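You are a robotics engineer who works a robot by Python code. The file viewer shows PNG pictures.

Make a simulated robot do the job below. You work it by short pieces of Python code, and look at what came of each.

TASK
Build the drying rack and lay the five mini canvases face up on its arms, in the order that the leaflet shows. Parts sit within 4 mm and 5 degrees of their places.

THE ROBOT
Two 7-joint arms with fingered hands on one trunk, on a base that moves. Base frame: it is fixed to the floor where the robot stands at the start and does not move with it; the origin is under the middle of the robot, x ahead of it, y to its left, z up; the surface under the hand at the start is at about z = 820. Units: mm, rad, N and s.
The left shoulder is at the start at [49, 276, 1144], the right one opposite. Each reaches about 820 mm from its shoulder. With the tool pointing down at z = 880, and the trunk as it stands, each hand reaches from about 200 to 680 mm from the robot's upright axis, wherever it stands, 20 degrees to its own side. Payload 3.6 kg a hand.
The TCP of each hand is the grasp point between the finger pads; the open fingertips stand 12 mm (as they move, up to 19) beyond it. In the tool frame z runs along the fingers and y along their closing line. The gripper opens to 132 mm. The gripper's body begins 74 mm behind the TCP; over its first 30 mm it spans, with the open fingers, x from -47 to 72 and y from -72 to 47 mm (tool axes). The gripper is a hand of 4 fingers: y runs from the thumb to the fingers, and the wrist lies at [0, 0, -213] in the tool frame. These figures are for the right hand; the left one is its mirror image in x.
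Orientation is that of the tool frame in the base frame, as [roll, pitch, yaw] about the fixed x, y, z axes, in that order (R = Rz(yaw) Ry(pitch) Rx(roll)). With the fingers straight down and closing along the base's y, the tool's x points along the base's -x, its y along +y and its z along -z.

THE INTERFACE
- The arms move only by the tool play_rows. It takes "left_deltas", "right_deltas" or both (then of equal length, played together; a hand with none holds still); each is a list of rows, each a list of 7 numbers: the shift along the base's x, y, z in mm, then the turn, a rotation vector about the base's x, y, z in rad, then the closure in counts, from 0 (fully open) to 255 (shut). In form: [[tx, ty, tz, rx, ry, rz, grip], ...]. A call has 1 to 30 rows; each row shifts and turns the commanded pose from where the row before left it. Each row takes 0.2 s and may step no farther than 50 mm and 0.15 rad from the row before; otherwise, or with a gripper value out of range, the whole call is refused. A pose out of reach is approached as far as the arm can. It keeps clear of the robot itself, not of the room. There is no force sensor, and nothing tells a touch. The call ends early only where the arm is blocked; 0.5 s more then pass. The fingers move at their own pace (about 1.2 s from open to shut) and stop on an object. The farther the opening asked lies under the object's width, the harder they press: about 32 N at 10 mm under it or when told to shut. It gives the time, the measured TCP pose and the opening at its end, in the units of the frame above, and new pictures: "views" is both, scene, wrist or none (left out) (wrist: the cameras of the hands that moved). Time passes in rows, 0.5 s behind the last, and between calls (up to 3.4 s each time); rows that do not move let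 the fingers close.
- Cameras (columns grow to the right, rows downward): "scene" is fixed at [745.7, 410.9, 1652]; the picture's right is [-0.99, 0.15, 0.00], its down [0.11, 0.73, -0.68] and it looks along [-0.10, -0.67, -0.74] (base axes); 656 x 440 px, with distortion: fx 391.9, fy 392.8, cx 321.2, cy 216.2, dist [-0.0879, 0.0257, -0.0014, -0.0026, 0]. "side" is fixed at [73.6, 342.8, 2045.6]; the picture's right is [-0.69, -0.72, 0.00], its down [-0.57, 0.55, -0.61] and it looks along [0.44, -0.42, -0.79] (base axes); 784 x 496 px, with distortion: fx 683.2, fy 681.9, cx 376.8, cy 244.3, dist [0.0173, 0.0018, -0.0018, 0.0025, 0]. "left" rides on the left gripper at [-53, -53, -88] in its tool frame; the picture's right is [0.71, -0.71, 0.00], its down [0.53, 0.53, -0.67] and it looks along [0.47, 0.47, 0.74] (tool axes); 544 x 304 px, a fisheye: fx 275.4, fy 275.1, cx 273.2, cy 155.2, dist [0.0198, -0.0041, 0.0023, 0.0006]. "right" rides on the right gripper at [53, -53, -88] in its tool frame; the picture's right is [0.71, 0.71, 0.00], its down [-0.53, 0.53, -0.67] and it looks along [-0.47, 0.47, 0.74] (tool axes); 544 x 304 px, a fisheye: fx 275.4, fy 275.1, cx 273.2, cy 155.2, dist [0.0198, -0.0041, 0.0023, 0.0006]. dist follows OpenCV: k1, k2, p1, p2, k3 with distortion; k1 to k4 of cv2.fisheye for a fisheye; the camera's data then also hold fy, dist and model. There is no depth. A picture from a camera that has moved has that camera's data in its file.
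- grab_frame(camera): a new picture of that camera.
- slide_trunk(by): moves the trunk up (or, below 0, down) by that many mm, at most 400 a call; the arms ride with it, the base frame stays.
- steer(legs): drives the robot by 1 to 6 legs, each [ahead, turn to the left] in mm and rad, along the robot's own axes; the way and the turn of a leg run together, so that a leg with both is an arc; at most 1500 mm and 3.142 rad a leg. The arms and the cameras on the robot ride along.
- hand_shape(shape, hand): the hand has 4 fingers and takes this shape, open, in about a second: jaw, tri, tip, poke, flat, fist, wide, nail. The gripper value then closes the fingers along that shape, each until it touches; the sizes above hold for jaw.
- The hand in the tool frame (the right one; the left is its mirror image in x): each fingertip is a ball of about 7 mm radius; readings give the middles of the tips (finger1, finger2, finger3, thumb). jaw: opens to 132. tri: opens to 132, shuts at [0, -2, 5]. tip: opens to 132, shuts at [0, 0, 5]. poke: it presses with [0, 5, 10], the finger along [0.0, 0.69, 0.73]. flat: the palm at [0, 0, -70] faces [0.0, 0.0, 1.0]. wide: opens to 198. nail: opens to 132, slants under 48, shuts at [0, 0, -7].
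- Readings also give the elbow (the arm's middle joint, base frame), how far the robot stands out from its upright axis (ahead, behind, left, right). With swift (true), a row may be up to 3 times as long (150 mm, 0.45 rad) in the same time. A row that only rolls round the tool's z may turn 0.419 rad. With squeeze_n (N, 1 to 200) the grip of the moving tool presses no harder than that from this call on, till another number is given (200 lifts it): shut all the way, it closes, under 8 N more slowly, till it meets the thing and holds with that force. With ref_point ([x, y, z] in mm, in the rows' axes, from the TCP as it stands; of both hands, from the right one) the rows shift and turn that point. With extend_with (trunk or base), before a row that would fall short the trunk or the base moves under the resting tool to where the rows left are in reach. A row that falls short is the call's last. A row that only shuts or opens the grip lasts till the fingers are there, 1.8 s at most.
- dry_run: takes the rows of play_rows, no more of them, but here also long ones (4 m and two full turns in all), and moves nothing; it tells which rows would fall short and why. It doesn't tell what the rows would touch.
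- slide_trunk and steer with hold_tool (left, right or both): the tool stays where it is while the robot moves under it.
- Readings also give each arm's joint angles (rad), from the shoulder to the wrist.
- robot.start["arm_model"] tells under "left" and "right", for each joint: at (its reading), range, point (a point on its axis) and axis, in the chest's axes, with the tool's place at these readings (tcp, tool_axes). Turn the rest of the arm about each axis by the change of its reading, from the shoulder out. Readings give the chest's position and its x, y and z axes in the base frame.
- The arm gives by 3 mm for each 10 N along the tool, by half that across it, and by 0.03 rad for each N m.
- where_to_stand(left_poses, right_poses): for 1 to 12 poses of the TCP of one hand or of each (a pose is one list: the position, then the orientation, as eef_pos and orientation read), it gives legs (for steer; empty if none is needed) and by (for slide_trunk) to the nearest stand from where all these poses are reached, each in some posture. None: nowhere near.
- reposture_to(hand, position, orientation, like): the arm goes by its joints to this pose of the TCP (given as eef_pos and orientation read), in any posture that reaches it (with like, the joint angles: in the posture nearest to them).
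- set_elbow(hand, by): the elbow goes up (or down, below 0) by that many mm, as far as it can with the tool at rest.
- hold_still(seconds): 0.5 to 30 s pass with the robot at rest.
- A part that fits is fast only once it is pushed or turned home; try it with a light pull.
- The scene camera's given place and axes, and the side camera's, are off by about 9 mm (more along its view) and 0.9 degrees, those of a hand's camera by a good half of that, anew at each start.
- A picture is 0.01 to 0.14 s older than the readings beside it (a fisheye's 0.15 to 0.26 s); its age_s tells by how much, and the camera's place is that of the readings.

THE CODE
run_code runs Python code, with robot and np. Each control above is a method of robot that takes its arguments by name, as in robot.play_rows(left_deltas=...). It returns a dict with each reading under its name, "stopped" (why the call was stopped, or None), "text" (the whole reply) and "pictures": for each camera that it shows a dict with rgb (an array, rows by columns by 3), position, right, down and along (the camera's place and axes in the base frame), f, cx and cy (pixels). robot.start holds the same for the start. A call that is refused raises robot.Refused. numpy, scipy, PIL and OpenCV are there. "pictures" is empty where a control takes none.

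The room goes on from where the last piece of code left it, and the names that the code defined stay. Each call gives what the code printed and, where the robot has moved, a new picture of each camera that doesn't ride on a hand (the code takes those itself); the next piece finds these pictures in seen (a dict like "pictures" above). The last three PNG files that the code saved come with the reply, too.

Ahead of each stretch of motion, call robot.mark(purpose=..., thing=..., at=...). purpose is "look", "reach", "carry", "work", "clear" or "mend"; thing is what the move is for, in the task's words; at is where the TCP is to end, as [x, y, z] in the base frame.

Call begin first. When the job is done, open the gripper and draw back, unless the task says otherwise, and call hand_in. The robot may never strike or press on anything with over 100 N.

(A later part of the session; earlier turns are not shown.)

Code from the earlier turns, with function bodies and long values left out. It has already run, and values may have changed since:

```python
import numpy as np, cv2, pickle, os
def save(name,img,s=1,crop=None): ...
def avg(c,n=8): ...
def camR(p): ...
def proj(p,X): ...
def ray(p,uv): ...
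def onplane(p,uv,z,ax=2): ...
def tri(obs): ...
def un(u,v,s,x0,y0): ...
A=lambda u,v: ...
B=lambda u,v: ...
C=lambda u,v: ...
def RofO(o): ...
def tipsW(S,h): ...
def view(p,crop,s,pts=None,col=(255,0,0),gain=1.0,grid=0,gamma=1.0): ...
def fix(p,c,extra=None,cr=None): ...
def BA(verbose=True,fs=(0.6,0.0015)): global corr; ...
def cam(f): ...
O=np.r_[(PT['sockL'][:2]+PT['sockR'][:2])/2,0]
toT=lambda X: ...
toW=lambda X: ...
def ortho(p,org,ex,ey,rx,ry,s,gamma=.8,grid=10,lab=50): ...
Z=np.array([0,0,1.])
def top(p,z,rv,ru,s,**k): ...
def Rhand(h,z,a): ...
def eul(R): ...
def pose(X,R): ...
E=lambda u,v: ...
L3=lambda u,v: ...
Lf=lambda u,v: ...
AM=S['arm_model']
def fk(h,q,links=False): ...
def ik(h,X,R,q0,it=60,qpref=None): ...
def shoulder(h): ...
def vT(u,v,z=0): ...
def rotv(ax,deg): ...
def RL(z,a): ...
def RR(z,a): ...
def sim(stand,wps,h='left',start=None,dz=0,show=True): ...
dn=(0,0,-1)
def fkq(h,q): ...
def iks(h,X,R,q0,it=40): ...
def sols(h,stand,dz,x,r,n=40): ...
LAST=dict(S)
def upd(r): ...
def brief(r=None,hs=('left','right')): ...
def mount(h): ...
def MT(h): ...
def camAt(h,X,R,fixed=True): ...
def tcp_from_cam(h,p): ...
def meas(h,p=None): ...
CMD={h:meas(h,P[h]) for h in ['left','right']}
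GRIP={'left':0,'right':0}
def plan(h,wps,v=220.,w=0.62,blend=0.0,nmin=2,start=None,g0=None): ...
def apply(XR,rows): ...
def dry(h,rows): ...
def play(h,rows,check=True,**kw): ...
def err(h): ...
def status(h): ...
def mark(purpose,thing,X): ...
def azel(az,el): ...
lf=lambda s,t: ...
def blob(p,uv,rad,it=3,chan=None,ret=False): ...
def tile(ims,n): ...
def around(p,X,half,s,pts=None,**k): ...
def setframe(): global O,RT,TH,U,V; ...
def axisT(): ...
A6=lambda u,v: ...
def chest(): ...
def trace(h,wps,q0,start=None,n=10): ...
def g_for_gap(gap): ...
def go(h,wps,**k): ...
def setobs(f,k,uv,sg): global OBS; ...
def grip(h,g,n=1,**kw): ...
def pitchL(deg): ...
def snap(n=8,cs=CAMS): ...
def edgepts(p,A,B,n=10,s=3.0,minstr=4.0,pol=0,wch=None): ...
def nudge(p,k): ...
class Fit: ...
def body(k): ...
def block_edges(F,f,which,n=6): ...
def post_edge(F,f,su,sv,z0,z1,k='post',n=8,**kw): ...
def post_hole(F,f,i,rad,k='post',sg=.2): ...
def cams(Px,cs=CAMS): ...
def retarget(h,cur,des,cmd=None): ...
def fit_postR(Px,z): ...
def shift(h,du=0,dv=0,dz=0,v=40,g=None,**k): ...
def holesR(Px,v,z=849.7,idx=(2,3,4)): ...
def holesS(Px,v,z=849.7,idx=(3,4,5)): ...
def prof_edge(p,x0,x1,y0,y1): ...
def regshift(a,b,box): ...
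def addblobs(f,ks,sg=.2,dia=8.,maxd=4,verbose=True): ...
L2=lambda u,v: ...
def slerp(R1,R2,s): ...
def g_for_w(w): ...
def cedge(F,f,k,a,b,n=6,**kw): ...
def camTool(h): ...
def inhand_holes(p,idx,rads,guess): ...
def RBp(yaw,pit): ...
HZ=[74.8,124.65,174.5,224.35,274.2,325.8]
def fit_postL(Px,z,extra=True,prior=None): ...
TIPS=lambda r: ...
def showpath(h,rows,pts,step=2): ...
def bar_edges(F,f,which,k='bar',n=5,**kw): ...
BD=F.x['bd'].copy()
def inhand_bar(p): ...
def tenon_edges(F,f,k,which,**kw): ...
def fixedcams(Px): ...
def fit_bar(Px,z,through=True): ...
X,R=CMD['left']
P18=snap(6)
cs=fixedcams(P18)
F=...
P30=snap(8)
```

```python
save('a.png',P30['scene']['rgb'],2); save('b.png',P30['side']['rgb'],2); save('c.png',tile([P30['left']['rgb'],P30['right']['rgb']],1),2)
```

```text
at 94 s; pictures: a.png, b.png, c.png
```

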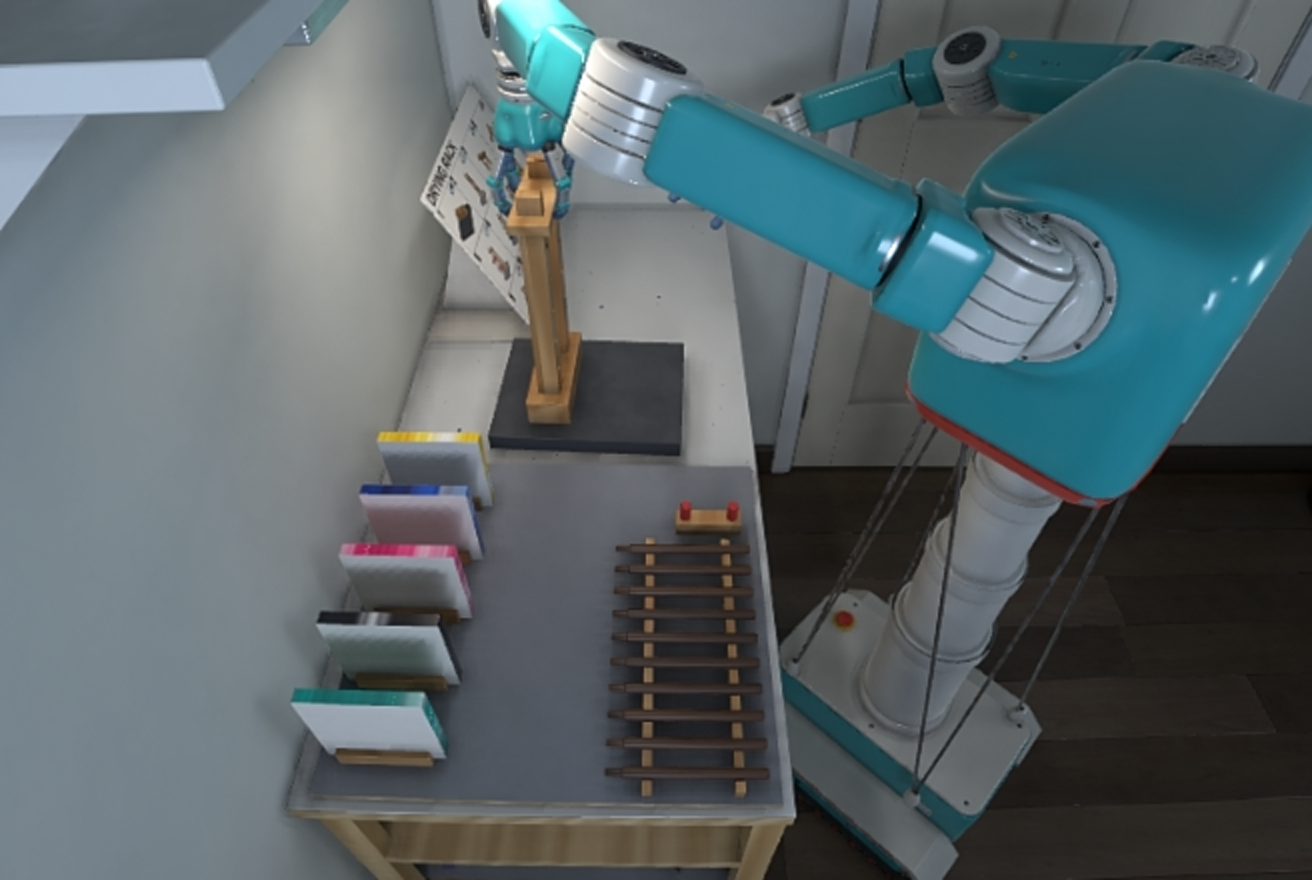

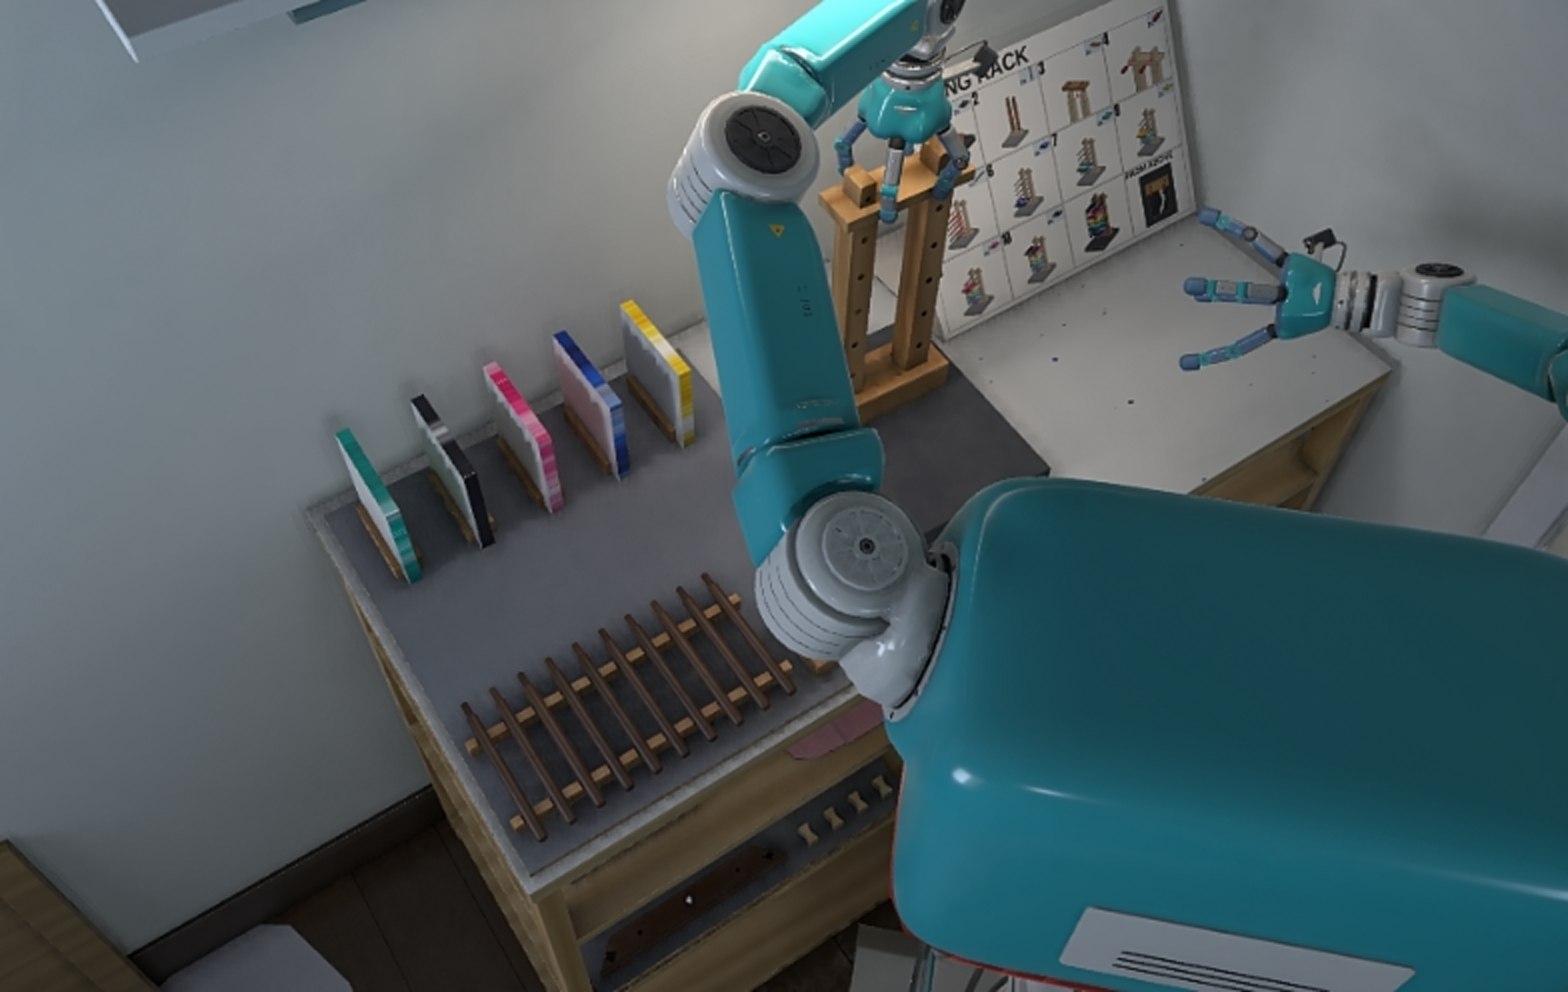

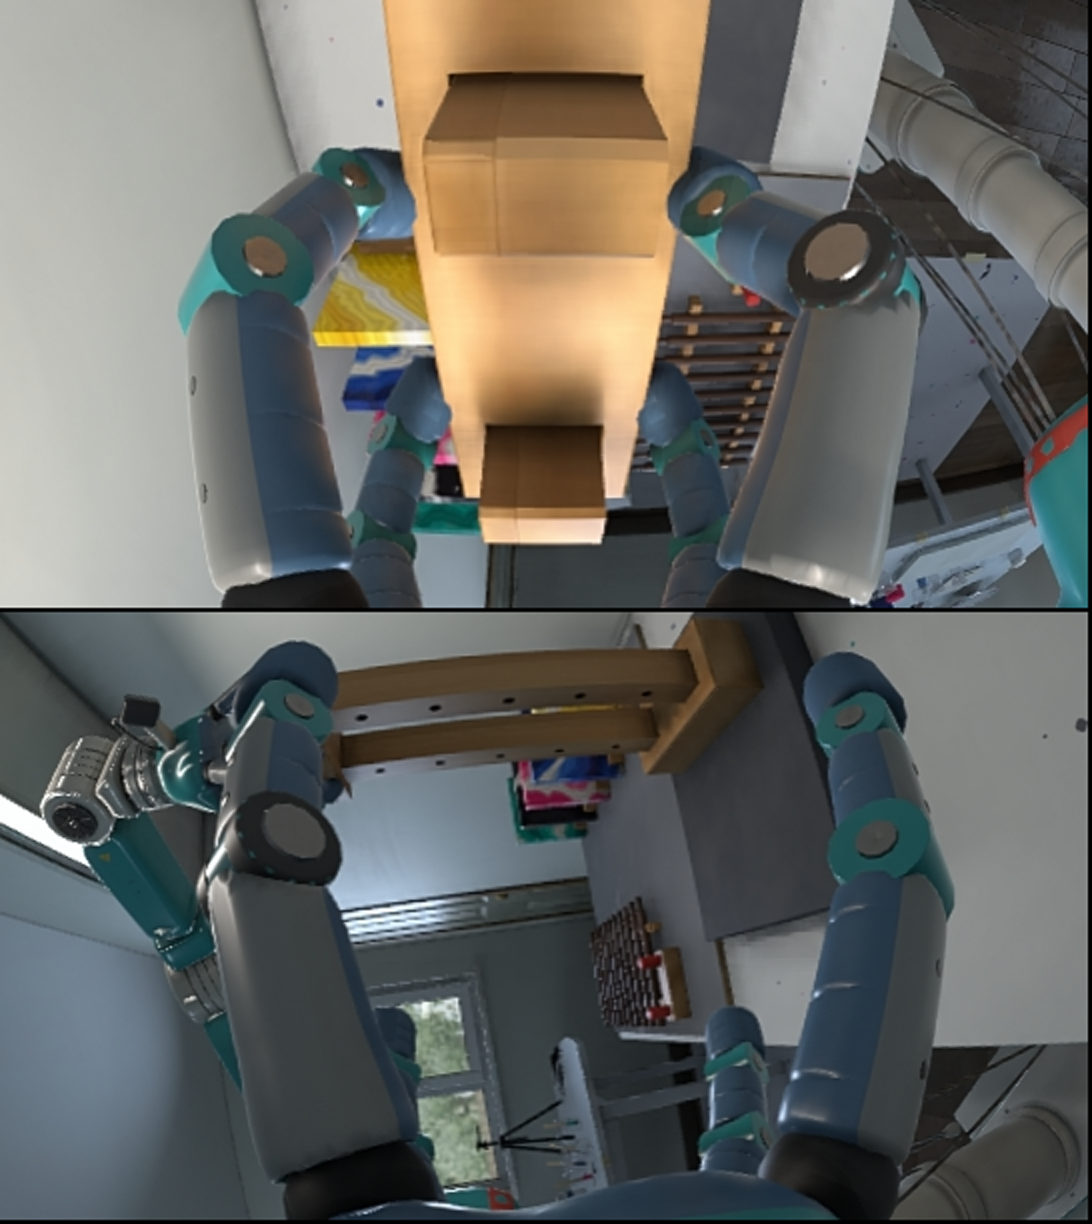

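```python
print(np.round(AM['left']['range'],2).tolist())
q0=LAST['left_joint angles']
Rd=lambda az:RL(dn,azel(az,0))
def Rh(roll,el=0,az=0):   # hand pointing +u; roll 0 = camera on top, + = camera toward -v
    z=azel(az,el); a=rotv(z,roll)@azel(az,el+90); return RL(z,a)
print(toT(O+Rh(90)@np.array([-1,-1,0])/2**.5*100))
for azp,roll in ((-90,90),(-90,45),(-45,45),(-45,0),(0,0),(0,-45),(0,-90)):
    print('--- pick az',azp,'roll',roll)
    trace('left',[('up',toW([0,0,1215]),Rd(-90)),('mid',toW([-100,60,1200]),Rd(-90)),('pre',toW([-197,239,930]),Rd(azp)),('pick',toW([-197,239,875]),Rd(azp)),('lift',toW([-197,239,915]),Rd(azp)),
      ('way',toW([-140,60,1060]),slerp(Rd(azp),Rh(roll),.4)),('preR',toW([-75,-45,1175]),Rh(roll)),('inR',toW([-40,-45,1175]),Rh(roll)),('preL',toW([-75,45,1175]),Rh(roll)),('inL',toW([-40,45,1175]),Rh(roll))],q0)
c=cams(P30); c.update(fixedcams(P30))
pins=np.array([toW([-196.7,239,875.2]),toW([-256.1,236.4,875.1])])
save('a.png',tile([around(c['scene'],pins.mean(0),(30,20),12,pins),around(c['right'],pins.mean(0),(30,30),12,pins)[120:600]],2))
```

```text
[[-1.15, 2.97], [-0.4, 2.57], [-2.57, 2.57], [0.03, 2.51], [-2.86, 2.86], [-2.01, 2.01], [-3.0, 3.0]]
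[   0. -100.    0.]
--- pick az -90 roll 90
up       [1.82, 0.86, -1.66, 0.93, -1.15, 1.61, -1.22] err 0.0 0.0 minmargin 0.4 elbow [-145.2  249.5 1405.6]
mid      [1.88, 1.17, -1.67, 1.67, -1.16, 1.47, -0.83] err 0.0 0.0 minmargin 0.42 elbow [-138.1  346.5 1429.7]
pre      [1.36, 1.43, -2.0, 2.32, -2.01, 0.91, -0.35] err 0.0 0.0 minmargin 0.19 elbow [-127.8  449.1 1329.7]
pick     [1.23, 1.31, -2.02, 2.2, -2.14, 0.83, -0.27] err 0.0 0.0 minmargin 0.2 elbow [-119.2  427.9 1292.9]
lift     [1.32, 1.39, -2.01, 2.29, -2.05, 0.89, -0.33] err 0.0 0.0 minmargin 0.22 elbow [-124.8  442.9 1320.2]
way      [1.69, 0.92, -1.82, 2.16, -2.05, 1.51, 0.04] err 0.0 0.0 minmargin 0.18 elbow [-127.7  273.4 1371.4]
preR     [1.85, 0.45, -2.1, 1.73, -2.43, 1.96, 0.11] err 0.0 0.0 minmargin 0.05 elbow [-199.1  142.6 1376.8]
inR      [1.84, 0.49, -2.13, 1.67, -2.47, 1.87, 0.07] err 0.0 0.0 minmargin 0.06 elbow [-190.2  152.9 1376.8]
preL     [1.96, 0.56, -2.28, 2.07, -2.35, 1.99, 0.37] err 0.0 0.0 minmargin 0.02 elbow [-190.1  172.6 1415.7]
inL      [1.96, 0.61, -2.34, 2.01, -2.42, 1.89, 0.33] err 0.0 0.0 minmargin 0.03 elbow [-182.4  185.3 1418.2]
--- pick az -90 roll 45
up       [1.82, 0.86, -1.66, 0.93, -1.15, 1.61, -1.22] err 0.0 0.0 minmargin 0.4 elbow [-145.2  249.5 1405.6]
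mid      [1.88, 1.17, -1.67, 1.67, -1.16, 1.47, -0.83] err 0.0 0.0 minmargin 0.42 elbow [-138.1  346.5 1429.7]
pre      [1.36, 1.43, -2.0, 2.32, -2.01, 0.91, -0.35] err 0.0 0.0 minmargin 0.19 elbow [-127.8  449.1 1329.7]
pick     [1.23, 1.31, -2.02, 2.2, -2.14, 0.83, -0.27] err 0.0 0.0 minmargin 0.2 elbow [-119.2  427.9 1292.9]
lift     [1.32, 1.39, -2.01, 2.29, -2.05, 0.89, -0.33] err 0.0 0.0 minmargin 0.22 elbow [-124.8  442.9 1320.2]
way      [1.6, 1.03, -1.76, 2.26, -2.23, 1.46, 0.33] err 0.0 0.0 minmargin 0.15 elbow [-117.5  310.3 1355.9]
preR     [1.81, 0.47, -2.05, 1.73, -2.47, 1.99, 0.85] err 0.0 0.0 minmargin 0.02 elbow [-192.2  147.6 1368.8]
inR      [1.81, 0.51, -2.09, 1.67, -2.51, 1.89, 0.82] err 0.0 0.0 minmargin 0.03 elbow [-183.7  158.1 1369.3]
preL     [1.96, 0.56, -2.28, 2.07, -2.35, 1.99, 1.16] err 0.0 0.0 minmargin 0.02 elbow [-190.1  172.6 1415.7]
inL      [1.96, 0.61, -2.34, 2.01, -2.42, 1.89, 1.12] err 0.0 0.0 minmargin 0.03 elbow [-182.4  185.3 1418.2]
--- pick az -45 roll 45
up       [1.82, 0.86, -1.66, 0.93, -1.15, 1.61, -1.22] err 0.0 0.0 minmargin 0.4 elbow [-145.2  249.5 1405.6]
mid      [1.88, 1.17, -1.67, 1.67, -1.16, 1.47, -0.83] err 0.0 0.0 minmargin 0.42 elbow [-138.1  346.5 1429.7]
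pre      [1.38, 1.42, -2.03, 2.32, -2.01, 0.9, 0.44] err 0.0 0.0 minmargin 0.19 elbow [-127.4  446.7 1332.2]
pick     [1.25, 1.3, -2.04, 2.2, -2.14, 0.82, 0.52] err 0.0 0.0 minmargin 0.2 elbow [-118.5  425.1 1295.2]
lift     [1.34, 1.39, -2.03, 2.29, -2.05, 0.88, 0.47] err 0.0 0.0 minmargin 0.22 elbow [-124.3  440.4 1322.7]
way      [1.71, 0.92, -1.84, 2.16, -2.04, 1.49, 0.83] err 0.0 0.0 minmargin 0.18 elbow [-129.2  271.6 1375.6]
preR     [1.86, 0.44, -2.11, 1.73, -2.41, 1.95, 0.9] err 0.0 0.0 minmargin 0.06 elbow [-201.7  140.8 1379.5]
inR      [1.85, 0.48, -2.15, 1.67, -2.45, 1.86, 0.87] err 0.0 0.0 minmargin 0.07 elbow [-192.6  151.  1379.3]
preL     [1.96, 0.56, -2.28, 2.07, -2.35, 1.99, 1.16] err 0.0 0.0 minmargin 0.02 elbow [-190.1  172.6 1415.7]
inL      [1.96, 0.61, -2.34, 2.01, -2.42, 1.89, 1.12] err 0.0 0.0 minmargin 0.03 elbow [-182.4  185.3 1418.2]
--- pick az -45 roll 0
up       [1.82, 0.86, -1.66, 0.93, -1.15, 1.61, -1.22] err 0.0 0.0 minmargin 0.4 elbow [-145.2  249.5 1405.6]
mid      [1.88, 1.17, -1.67, 1.67, -1.16, 1.47, -0.83] err 0.0 0.0 minmargin 0.42 elbow [-138.1  346.5 1429.7]
pre      [1.38, 1.42, -2.03, 2.32, -2.01, 0.9, 0.44] err 0.0 0.0 minmargin 0.19 elbow [-127.4  446.7 1332.2]
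pick     [1.25, 1.3, -2.04, 2.2, -2.14, 0.82, 0.52] err 0.0 0.0 minmargin 0.2 elbow [-118.5  425.1 1295.2]
lift     [1.34, 1.39, -2.03, 2.29, -2.05, 0.88, 0.47] err 0.0 0.0 minmargin 0.22 elbow [-124.3  440.4 1322.7]
way      [1.62, 1.03, -1.78, 2.26, -2.22, 1.44, 1.13] err 0.0 0.0 minmargin 0.15 elbow [-118.5  308.6 1359.8]
preR     [1.81, 0.47, -2.05, 1.73, -2.47, 1.99, 1.64] err 0.0 0.0 minmargin 0.02 elbow [-192.2  147.6 1368.8]
inR      [1.81, 0.51, -2.09, 1.67, -2.51, 1.89, 1.61] err 0.0 0.0 minmargin 0.03 elbow [-183.7  158.1 1369.3]
preL     [1.96, 0.56, -2.28, 2.07, -2.35, 1.99, 1.94] err 0.0 0.0 minmargin 0.02 elbow [-190.1  172.6 1415.7]
inL      [1.96, 0.61, -2.34, 2.01, -2.42, 1.89, 1.9] err 0.0 0.0 minmargin 0.03 elbow [-182.4  185.3 1418.2]
--- pick az 0 roll 0
up       [1.82, 0.86, -1.66, 0.93, -1.15, 1.61, -1.22] err 0.0 0.0 minmargin 0.4 elbow [-145.2  249.5 1405.6]
mid      [1.88, 1.17, -1.67, 1.67, -1.16, 1.47, -0.83] err 0.0 0.0 minmargin 0.42 elbow [-138.1  346.5 1429.7]
pre      [1.4, 1.41, -2.06, 2.32, -2.01, 0.88, 1.24] err 0.0 0.0 minmargin 0.19 elbow [-126.9  444.  1334.8]
pick     [1.27, 1.3, -2.06, 2.2, -2.14, 0.81, 1.32] err 0.0 0.0 minmargin 0.2 elbow [-117.8  422.1 1297.6]
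lift     [1.36, 1.38, -2.06, 2.29, -2.05, 0.86, 1.26] err 0.0 0.0 minmargin 0.22 elbow [-123.7  437.6 1325.3]
way      [1.73, 0.91, -1.86, 2.16, -2.03, 1.47, 1.63] err 0.0 0.0 minmargin 0.18 elbow [-130.8  269.6 1379.9]
preR     [1.87, 0.43, -2.13, 1.72, -2.39, 1.94, 1.7] err 0.0 0.0 minmargin 0.07 elbow [-204.4  138.9 1382.4]
inR      [1.86, 0.47, -2.17, 1.67, -2.44, 1.85, 1.67] err 0.0 0.0 minmargin 0.08 elbow [-195.2  149.  1381.9]
preL     [1.96, 0.56, -2.28, 2.07, -2.35, 1.99, 1.94] err 0.0 0.0 minmargin 0.02 elbow [-190.1  172.6 1415.7]
inL      [1.96, 0.61, -2.34, 2.01, -2.42, 1.89, 1.9] err 0.0 0.0 minmargin 0.03 elbow [-182.4  185.3 1418.2]
--- pick az 0 roll -45
up       [1.82, 0.86, -1.66, 0.93, -1.15, 1.61, -1.22] err 0.0 0.0 minmargin 0.4 elbow [-145.2  249.5 1405.6]
mid      [1.88, 1.17, -1.67, 1.67, -1.16, 1.47, -0.83] err 0.0 0.0 minmargin 0.42 elbow [-138.1  346.5 1429.7]
pre      [1.4, 1.41, -2.06, 2.32, -2.01, 0.88, 1.24] err 0.0 0.0 minmargin 0.19 elbow [-126.9  444.  1334.8]
pick     [1.27, 1.3, -2.06, 2.2, -2.14, 0.81, 1.32] err 0.0 0.0 minmargin 0.2 elbow [-117.8  422.1 1297.6]
lift     [1.36, 1.38, -2.06, 2.29, -2.05, 0.86, 1.26] err 0.0 0.0 minmargin 0.22 elbow [-123.7  437.6 1325.3]
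way      [1.64, 1.02, -1.8, 2.26, -2.22, 1.43, 1.93] err 0.0 0.0 minmargin 0.15 elbow [-119.6  306.8 1363.9]
preR     [1.81, 0.47, -2.05, 1.73, -2.47, 1.99, 2.43] err 0.0 0.0 minmargin 0.02 elbow [-192.2  147.6 1368.8]
inR      [1.81, 0.51, -2.09, 1.67, -2.51, 1.89, 2.39] err 0.0 0.0 minmargin 0.03 elbow [-183.7  158.1 1369.3]
preL     [1.96, 0.56, -2.28, 2.07, -2.35, 1.99, 2.73] err 0.0 0.0 minmargin 0.02 elbow [-190.1  172.6 1415.7]
inL      [1.96, 0.61, -2.34, 2.01, -2.42, 1.89, 2.69] err 0.0 0.0 minmargin 0.03 elbow [-182.4  185.3 1418.2]
--- pick az 0 roll -90
up       [1.82, 0.86, -1.66, 0.93, -1.15, 1.61, -1.22] err 0.0 0.0 minmargin 0.4 elbow [-145.2  249.5 1405.6]
mid      [1.88, 1.17, -1.67, 1.67, -1.16, 1.47, -0.83] err 0.0 0.0 minmargin 0.42 elbow [-138.1  346.5 1429.7]
pre      [1.4, 1.41, -2.06, 2.32, -2.01, 0.88, 1.24] err 0.0 0.0 minmargin 0.19 elbow [-126.9  444.  1334.8]
pick     [1.27, 1.3, -2.06, 2.2, -2.14, 0.81, 1.32] err 0.0 0.0 minmargin 0.2 elbow [-117.8  422.1 1297.6]
lift     [1.36, 1.38, -2.06, 2.29, -2.05, 0.86, 1.26] err 0.0 0.0 minmargin 0.22 elbow [-123.7  437.6 1325.3]
way      [1.52, 1.15, -1.72, 2.35, -2.4, 1.34, 2.19] err 0.0 0.0 minmargin 0.11 elbow [-113.3  350.7 1344.7]
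preR     [1.65, 0.53, -1.85, 1.73, -2.7, 1.99, 2.98] err 22.7 0.12 minmargin 0.02 elbow [-168.   168.5 1328.7]
inR      [1.63, 0.59, -1.86, 1.67, -2.75, 1.99, 2.98] err 1.9 0.01 minmargin 0.02 elbow [-158.5  182.6 1327. ]
preL     [1.58, 0.76, -1.84, 2.1, -2.81, 1.99, 2.98] err 59.2 0.29 minmargin 0.02 elbow [-132.6  233.6 1324.4]
inL      [1.58, 0.83, -1.86, 2.03, -2.84, 1.99, 2.98] err 30.0 0.15 minmargin 0.02 elbow [-126.3  253.1 1330.3]
at 94 s; pictures: a.png
```

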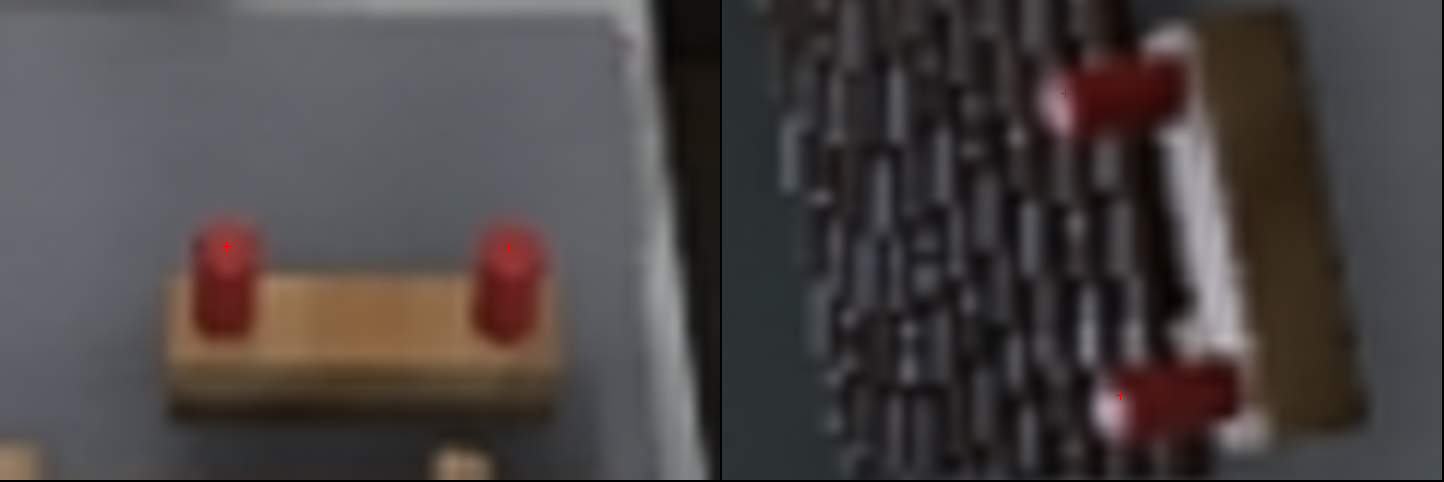

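```python
print(axisT())
st=(-640,175,-42)
for dz in (50,150,250):
  for nm,x in (('preL',[-62,45,1175.6]),('preR',[-62,-45,1175.6])):
    o=sols('left',st,dz,x,Rh(45),n=40)
    print(dz,nm)
    seenq=[]
    for m,q,el in sorted(o,key=lambda a:-a[2][2]):
        if any(np.linalg.norm(el-e)<40 and np.sign(q[5])==s for e,s in seenq): continue
        seenq.append((el,np.sign(q[5]))); print('   ',round(m,2),np.round(q,2).tolist(),el.round())
```

```text
((np.float64(-644.2719298925085), np.float64(174.69377649527638), np.float64(-42.05387048430363)), np.float64(154.29999999999995))
50 preL
    0.12 [2.26, 0.73, -2.26, 2.14, 0.85, -1.88, -2.19] [-205.  225. 1391.]
    0.1 [2.24, 0.75, -2.24, 2.14, -2.31, 1.9, 0.94] [-199.  228. 1387.]
    0.0 [2.11, 0.83, -2.09, 2.15, -2.42, 2.01, 0.82] [-173.  243. 1360.]
    0.0 [0.87, 0.5, -0.6, 2.13, 2.4, 2.01, -0.72] [-172.  261. 1012.]
    0.03 [0.85, 0.46, -0.57, 2.13, -0.78, -1.97, 2.38] [-181.  257. 1002.]
    0.18 [0.77, 0.3, -0.45, 2.13, 2.23, 1.83, -0.9] [-219.  240.  969.]
    0.0 [0.6, -0.4, -0.02, 2.12, 1.87, 1.14, -1.25] [-404.  153.  940.]
    0.0 [0.6, -0.4, -0.02, 2.12, -1.27, -1.14, 1.89] [-404.  153.  940.]
    0.39 [0.66, 0.01, -0.26, 2.12, -1.09, -1.55, 2.07] [-295.  205.  935.]
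    0.3 [0.64, -0.11, -0.19, 2.12, 1.99, 1.43, -1.13] [-326.  190.  930.]
50 preR
    0.27 [2.25, 0.49, -2.26, 1.79, 0.96, -1.74, -2.28] [-243.  160. 1378.]
    0.09 [1.02, 0.32, -0.65, 1.78, -0.77, -1.92, 2.52] [-196.  193. 1031.]
    0.22 [0.93, 0.18, -0.51, 1.78, 2.21, 1.79, -0.74] [-230.  181. 1000.]
    0.38 [0.85, -0.02, -0.33, 1.77, 2.02, 1.58, -0.86] [-283.  162.  974.]
    0.0 [0.78, -0.4, -0.02, 1.77, 1.73, 1.19, -0.99] [-386.  125.  969.]
    0.0 [0.78, -0.4, -0.02, 1.77, -1.41, -1.19, 2.15] [-386.  125.  969.]
    0.26 [0.81, -0.14, -0.24, 1.77, -1.21, -1.46, 2.23] [-316.  151.  966.]
    0.21 [0.8, -0.19, -0.2, 1.77, 1.89, 1.41, -0.93] [-329.  146.  965.]
150 preL
    0.11 [2.06, 0.54, -2.37, 2.06, -2.3, 1.9, 1.2] [-200.  165. 1428.]
    0.0 [1.96, 0.63, -2.24, 2.07, -2.42, 2.01, 1.09] [-173.  188. 1406.]
    0.07 [0.7, 0.53, -0.76, 2.06, 2.34, 1.94, -0.46] [-191.  302. 1073.]
    0.0 [0.31, -0.4, -0.09, 2.04, 1.77, 0.96, -0.94] [-445.  205. 1004.]
    0.0 [0.31, -0.4, -0.09, 2.04, -1.38, -0.96, 2.2] [-445.  205. 1004.]
    0.47 [0.44, 0.1, -0.4, 2.05, 2.01, 1.49, -0.76] [-312.  270.  997.]
    0.25 [0.36, -0.15, -0.24, 2.04, 1.88, 1.22, -0.87] [-382.  239.  990.]
150 preR
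    0.1 [1.93, 0.45, -2.16, 1.72, -2.38, 1.9, 0.92] [-201.  141. 1385.]
    0.06 [1.89, 0.48, -2.1, 1.72, 0.7, -1.94, -2.27] [-191.  148. 1375.]
    0.04 [0.96, 0.41, -0.92, 1.72, 2.48, 1.96, -0.28] [-185.  224. 1118.]
    0.31 [0.74, 0.17, -0.6, 1.71, 2.13, 1.7, -0.53] [-254.  216. 1053.]
    0.0 [0.54, -0.4, -0.08, 1.69, 1.62, 1.07, -0.72] [-413.  164. 1031.]
    0.0 [0.54, -0.4, -0.08, 1.69, -1.52, -1.07, 2.42] [-414.  164. 1031.]
    0.17 [0.57, -0.23, -0.23, 1.7, 1.76, 1.26, -0.7] [-369.  182. 1023.]
250 preL
    0.0 [1.92, 0.24, -2.57, 1.87, -2.19, 1.78, 1.45] [-233.  103. 1456.]
    0.09 [0.64, 0.56, -0.97, 1.89, 2.34, 1.91, -0.13] [-197.  324. 1161.]
    0.0 [0.63, 0.55, -0.96, 1.89, -0.81, -1.9, 3.0] [-200.  324. 1158.]
    0.25 [0.5, 0.44, -0.79, 1.88, 2.18, 1.76, -0.26] [-238.  328. 1125.]
    0.0 [0.14, -0.4, -0.07, 1.86, 1.55, 0.8, -0.55] [-474.  237. 1092.]
    0.0 [0.14, -0.4, -0.07, 1.86, -1.59, -0.8, 2.59] [-474.  237. 1092.]
    0.55 [0.3, 0.15, -0.49, 1.87, 1.92, 1.41, -0.44] [-331.  312. 1080.]
    0.16 [0.16, -0.24, -0.19, 1.86, 1.66, 0.97, -0.54] [-439.  263. 1078.]
    0.18 [0.17, -0.22, -0.21, 1.86, -1.46, -1.0, 2.6] [-432.  267. 1076.]
250 preR
    0.0 [1.92, 0.07, -2.57, 1.53, 1.07, -1.62, -1.9] [-274.   73. 1440.]
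    0.0 [1.92, 0.07, -2.57, 1.53, -2.07, 1.62, 1.24] [-274.   73. 1440.]
    0.18 [1.78, 0.26, -2.32, 1.54, 0.8, -1.83, -2.05] [-221.  106. 1417.]
    0.08 [1.67, 0.35, -2.16, 1.54, 0.62, -1.93, -2.18] [-196.  128. 1394.]
    0.0 [1.01, 0.45, -1.26, 1.54, -0.46, -2.0, -3.0] [-180.  224. 1226.]
    0.06 [0.92, 0.41, -1.14, 1.54, 2.55, 1.94, 0.04] [-193.  231. 1203.]
    0.2 [0.77, 0.31, -0.92, 1.54, 2.32, 1.81, -0.12] [-225.  240. 1163.]
    0.41 [0.61, 0.14, -0.66, 1.53, 2.04, 1.59, -0.27] [-281.  240. 1123.]
    0.0 [0.4, -0.4, -0.07, 1.52, 1.44, 0.98, -0.38] [-432.  190. 1113.]
    0.0 [0.4, -0.4, -0.07, 1.52, -1.7, -0.98, 2.76] [-432.  190. 1113.]
    0.3 [0.47, -0.1, -0.38, 1.52, 1.76, 1.31, -0.37] [-354.  224. 1102.]
at 94 s; pictures: none, as the robot has not moved
```

```python
Xr,Rr=CMD['right']; cr=camAt('right',Xr,Rr); print('cam',toT(cr['position']),'z',toT(O+Rr[:,2]),'along',toT(O+cr['along']))
ims=[]
for dz in (0,40,60):
    c=camAt('right',Xr+Z*dz,Rr); pts=[toW([u,v,z]) for v in(-45,45) for u in(-15,-35,-60) for z in (1175.6,)]+[toW([u,v,849.8+z]) for v in(-45,45) for u in(-15,-35) for z in HZ[:5]]
    ims.append(view(P30['right'],(0,0,544,304),1,proj(c,np.array(pts))))
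save('a.png',tile(ims,1),1.5)
```

```text
cam [-206.5 -372.1 1073.8] z [ 0.7  0.6 -0.2] along [ 0.1  1.  -0.2]
at 94 s; pictures: a.png
```

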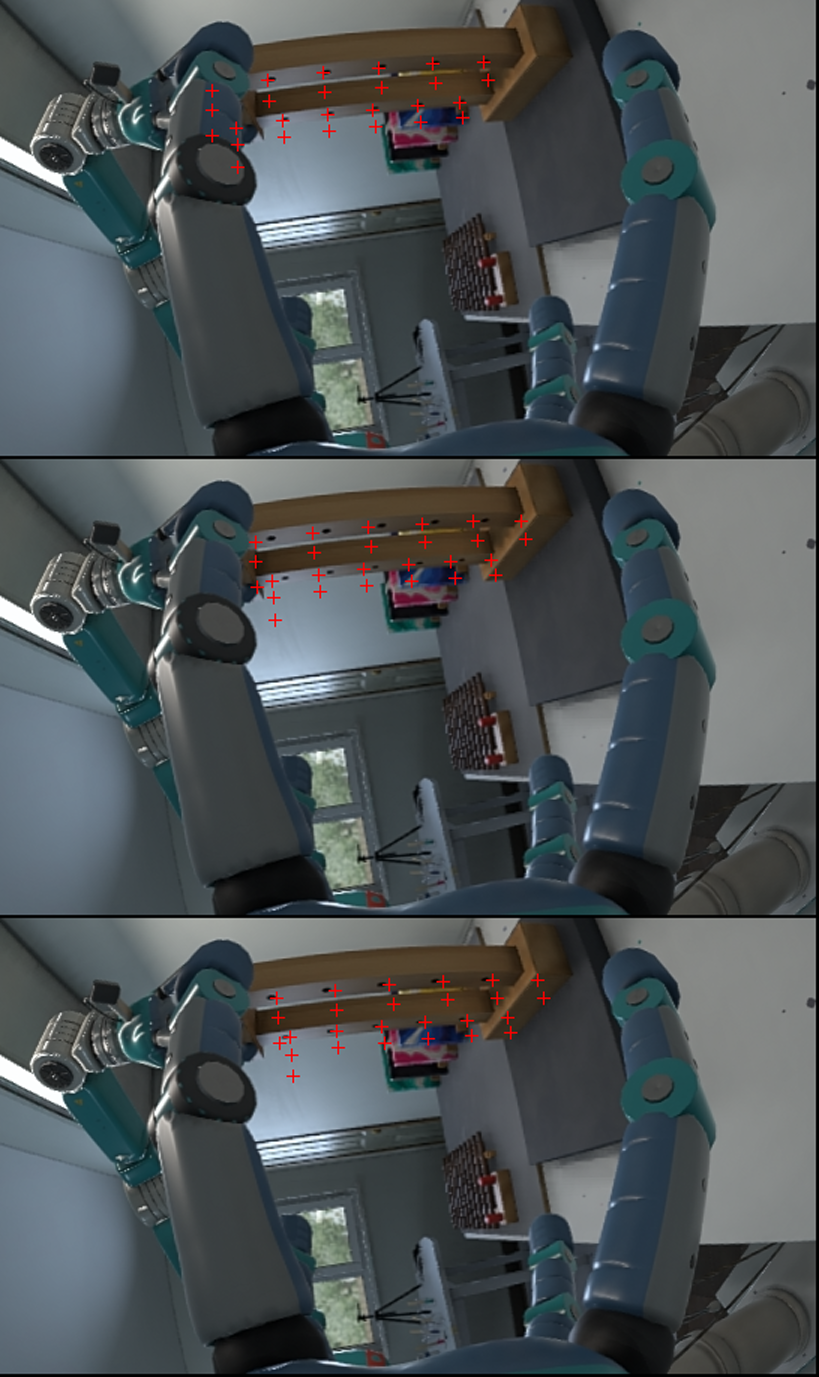

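```python
def play2(rl,rr,**kw):
    n=max(len(rl),len(rr)); rl=rl+[[0,0,0,0,0,0,rl[-1][6]]]*(n-len(rl)); rr=rr+[[0,0,0,0,0,0,rr[-1][6]]]*(n-len(rr))
    for h,r in(('left',rl),('right',rr)):
        t=dry(h,r)
        if 'every row is in reach' not in t: raise RuntimeError(h+' dry: '+t)
    for i in range(0,n,30):
        r=upd(robot.play_rows(left_deltas=rl[i:i+30],right_deltas=rr[i:i+30],**kw))
        for h,p in(('left',rl[i:i+30]),('right',rr[i:i+30])): CMD[h]=apply(CMD[h],p); GRIP[h]=p[-1][6]
        if r['stopped']: print('STOPPED',r['text']); raise RuntimeError('stopped')
X0,R0=CMD['left']; g1=g_for_gap(66)
r1=[[0,0,1.5,0,0,0,200.],[0,0,1.5,0,0,0,g1],[0,0,0,0,0,0,g1]]
up=toW([0.3,-1,1217])
r2=plan('left',[(up,R0,g1)],v=110,start=apply(CMD['left'],r1),g0=g1)
pre=toW([-196.7,239.0,915]); gp=g_for_w(40)
S2=apply(CMD['left'],r1+r2)
r3=plan('left',[(toW([-95,65,1212]),slerp(R0,Rd(-45),.3),g1),(toW([-175,200,990]),Rd(-45),gp),(pre,Rd(-45),gp,150)],v=230,blend=.2,start=S2,g0=g1)
rr=plan('right',[(CMD['right'][0]+vT(0,15,70),CMD['right'][1],0)],v=60)
print(len(r1),len(r2),len(r3),len(rr),dry('left',r1+r2+r3),dry('right',rr))
mark('clear','the top bar',up); play('left',r1+r2); status('left')
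mark('reach','the first pin',toW([-196.7,239,874])); play2(r3,rr); status('left'); status('right')
P31=snap(8); save('a.png',tile([P31['left']['rgb'],P31['right']['rgb']],1),2)
```

```text
3 4 14 8 every row is in reach every row is in reach
t=96.1 left cmd [   0.3   -1.  1217. ] meas-cmd [0.4 2.1 0.3] mrad [1.  1.  1.5] w 98.8 q [1.82, 0.86, -1.66, 0.93, -1.15, 1.62, -1.21] elbow [-147.4  250.6 1405.2]
t=99.4 left cmd [-196.7  239.   915. ] meas-cmd [ 1.4  0.1 -2. ] mrad [ 4.  -2.  -2.1] w 39.0 q [1.38, 1.38, -2.08, 2.3, -2.04, 0.87, 0.48] elbow [-122.9  437.9 1326.5]
t=99.4 right cmd [-189.9 -240.3 1120. ] meas-cmd [-1.2 -0.8  1. ] mrad [ 4.6 -0.2  1.7] w 131.8 q [1.54, 0.56, -1.92, 0.97, -2.53, -0.84, 1.88] elbow [-603.6 -313.2 1293. ]
at 99 s; pictures: scene, side, a.png
```

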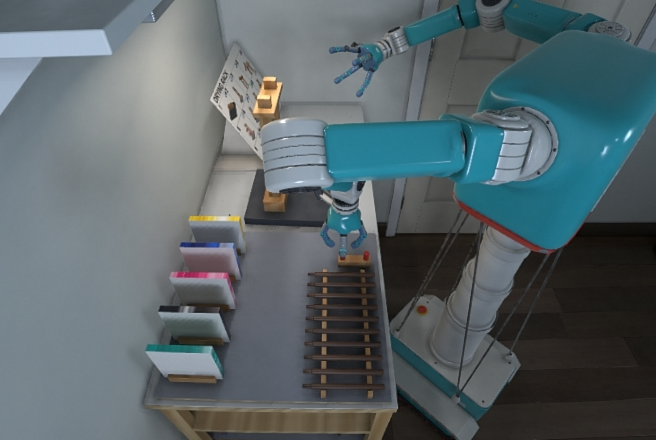

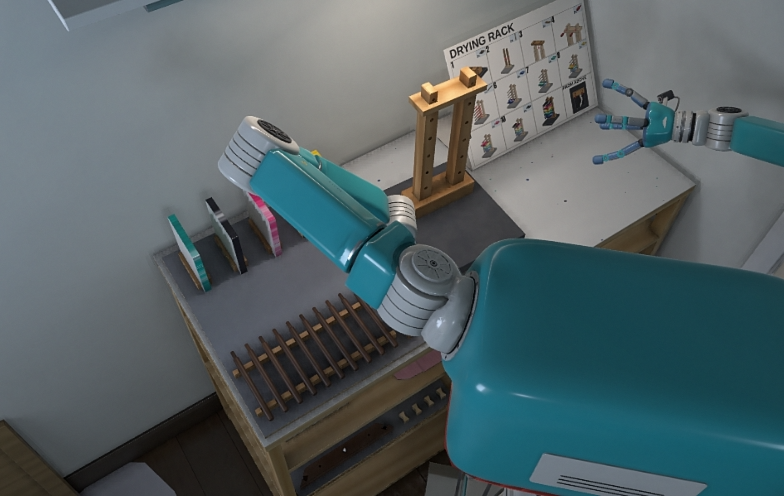

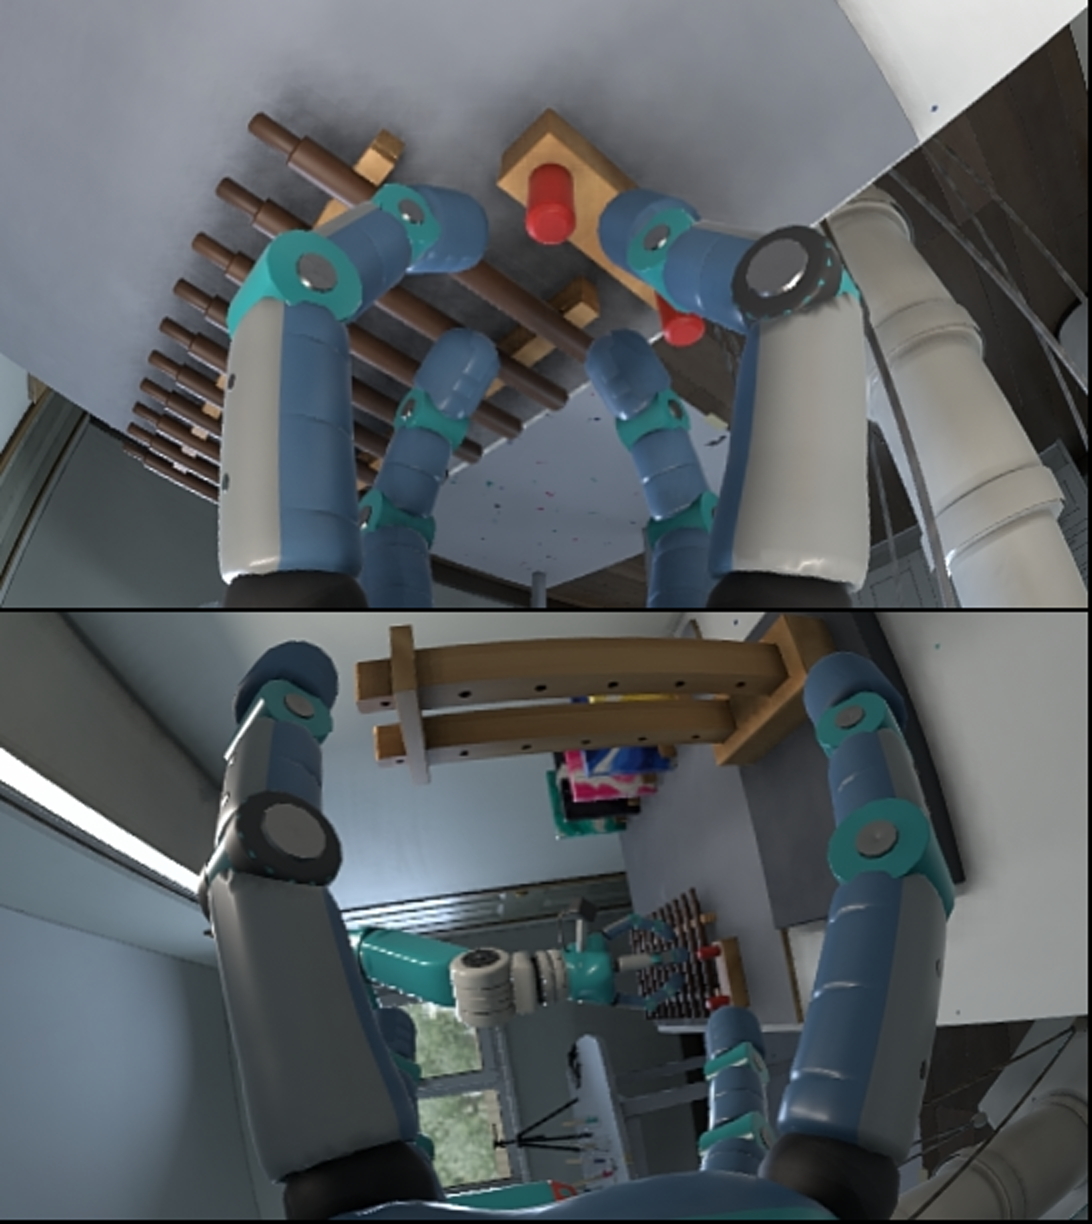

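```python
c=cams(P31)
save('a.png',around(c['left'],toW([-196.7,239,862]),(60,45),12,[toW([-196.7,239,875.2]),toW([-196.7,239,849.6])],gamma=.8))
save('b.png',around(c['right'],toW([-15,0,1165]),(45,45),10,[toW([-14.8,s*45,1175.6]) for s in(-1,1)],gamma=.7))
```

```text
at 99 s; pictures: a.png, b.png
```

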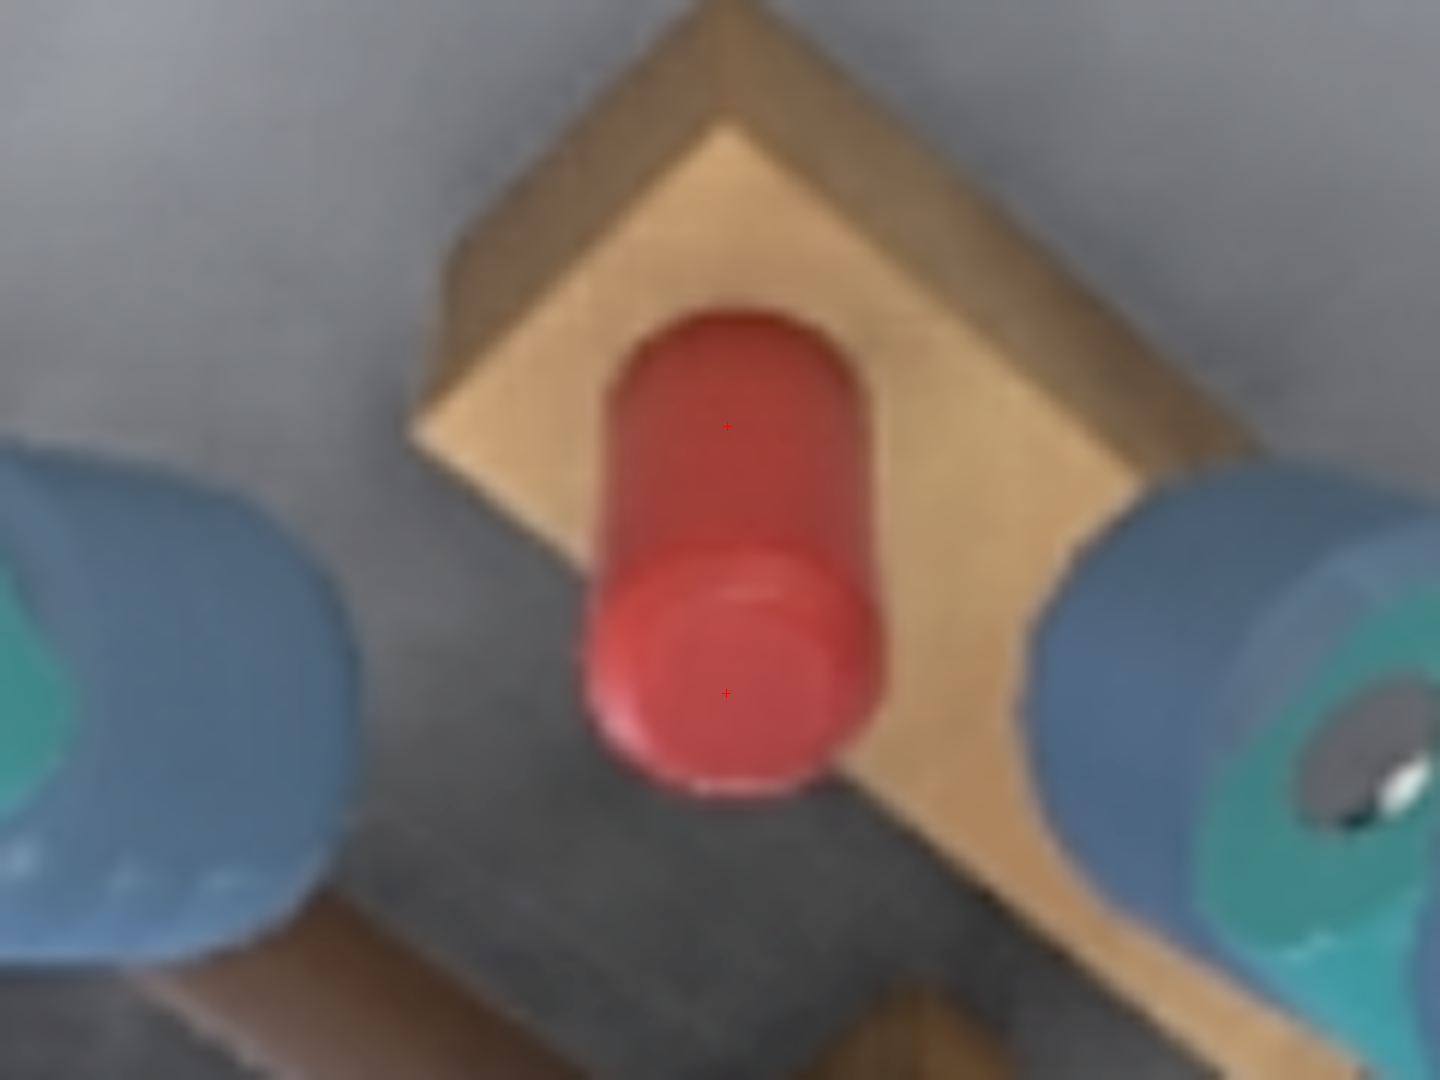

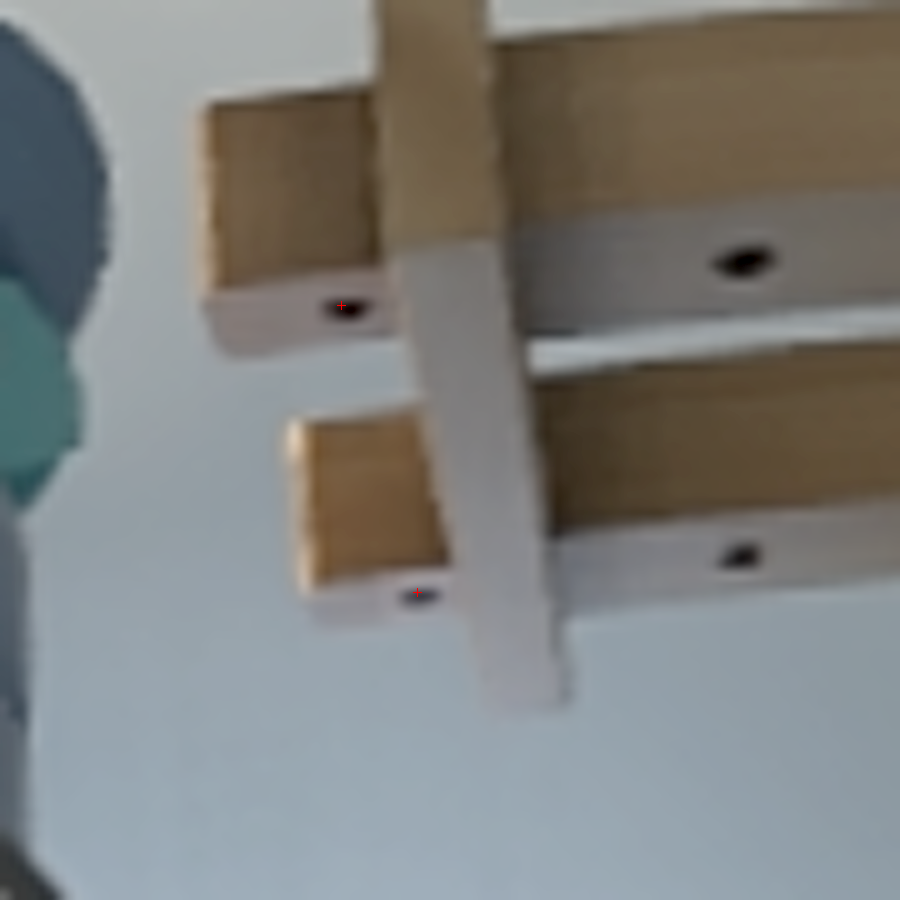

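```python
def nrm(a): a=np.asarray(a,float); return a/np.linalg.norm(a)
def arc(F,f,fn,angs,**k):
    """fn(x)->(centre,axis,r) in T; angle 0 = side of the ring facing the camera"""
    cp=toT(F.c[f]['position'])
    for a in np.radians(angs):
        def g(x,a=a):
            C,d,r=fn(x); w=cp-C; e1=nrm(w-d*(w@d)); e2=np.cross(d,e1); P=C+r*(np.cos(a)*e1+np.sin(a)*e2); t=-np.sin(a)*e1+np.cos(a)*e2
            return P-.5*t,P+.5*t
        F.edge(f,g,n=1,**k)
def cyl(F,f,fn,sides=(-1,1),**k):
    for s in sides: F.edge(f,lambda x,s=s:(lambda d:(d[0],d[1],s*d[2]))(fn(x)),**k)
zz=np.array([0,0,1.])
def fit_pin_stand(Px,p0,lprior=None):
    cs=cams(Px,['left','right']); cs['scene']=fixedcams(Px)['scene']
    F=Fit(cs,{'pin':(p0,[2,2,1.0]),'pd':([7,25.6,2],[1,1.5,.7])},campri={'left':(.4,1.5),'scene':(.7,.5),'right':(1,2.5)})
    cyl(F,'left',lambda x:(x['pin']-zz*4,x['pin']-zz*(x['pd'][1]-2),x['pd'][0]),n=6)
    arc(F,'left',lambda x:(x['pin']-zz*x['pd'][1],zz,x['pd'][0]),range(-70,71,20))
    arc(F,'left',lambda x:(x['pin']-zz*x['pd'][2],zz,x['pd'][0]),[105,120,135,-105,-120,-135])
    arc(F,'left',lambda x:(x['pin']-zz*x['pd'][2],zz,x['pd'][0]),[-40,-20,0,20,40],minstr=1.5,sg=.6)
    arc(F,'left',lambda x:(x['pin'],zz,x['pd'][0]-x['pd'][2]),[170,180,190],sg=.6)
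    return F
F=fit_pin_stand(P31,[-197.2,238.5,875.2]); F.solve(); F.report()
u,v=proj(F.cam('left'),toW(F.x['pin']-zz*12))[0].astype(int); save('a.png',F.draw('left',(u-30,v-30,u+30,v+30),14))
Xm,Rm=meas('left'); print('tcp',toT(Xm),'cam tcp',toT(tcp_from_cam('left',P31['left'])[0]))
print({k:LAST[k] for k in LAST if 'left' in k and ('finger' in k or 'thumb' in k or 'tip' in k)})
```

```text
pin [-196.99, 238.63, 875.18] sd [0.67, 0.66, 0.95]
  pd [6.8, 25.81, 1.33] sd [0.08, 0.73, 0.51]
  cam_left [0.01, 0.0, -0.0, -0.13, -0.11, -0.11] sd [0.39, 0.39, 0.4, 1.49, 1.47, 1.48]
  cam_right [0.0, 0.0, 0.0, 0.0, 0.0, 0.0] sd [1.0, 1.0, 1.0, 2.5, 2.5, 2.5]
  cam_scene [0.0, 0.0, 0.0, 0.0, 0.0, 0.0] sd [0.7, 0.7, 0.7, 0.5, 0.5, 0.5]
left0:6/0.07 left1:6/-0.06 left2:1/0.26 left3:1/0.11 left4:1/0.06 left5:1/-0.15 left6:1/-0.14 left7:1/-0.03 left8:1/0.11 left9:1/0.21 left10:1/0.02 left11:1/-0.12 left12:1/-0.28 left13:1/-0.12 left14:1/-0.40 left15:1/-0.99 left16:1/-0.54 left17:1/-0.07 left18:1/-0.47 left19:1/-0.09 left20:1/-0.16 left21:1/0.43 left22:1/0.32 left23:1/0.42
[]
tcp [-195.3  239.1  913. ] cam tcp [-194.6  239.1  912.7]
{'left_fingertips': [[-27.0, -0.2, 4.6], [-0.4, 26.0, 5.3], [26.3, -0.6, 4.8], [-0.3, -26.1, 4.7]]}
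at 99 s; pictures: a.png
```

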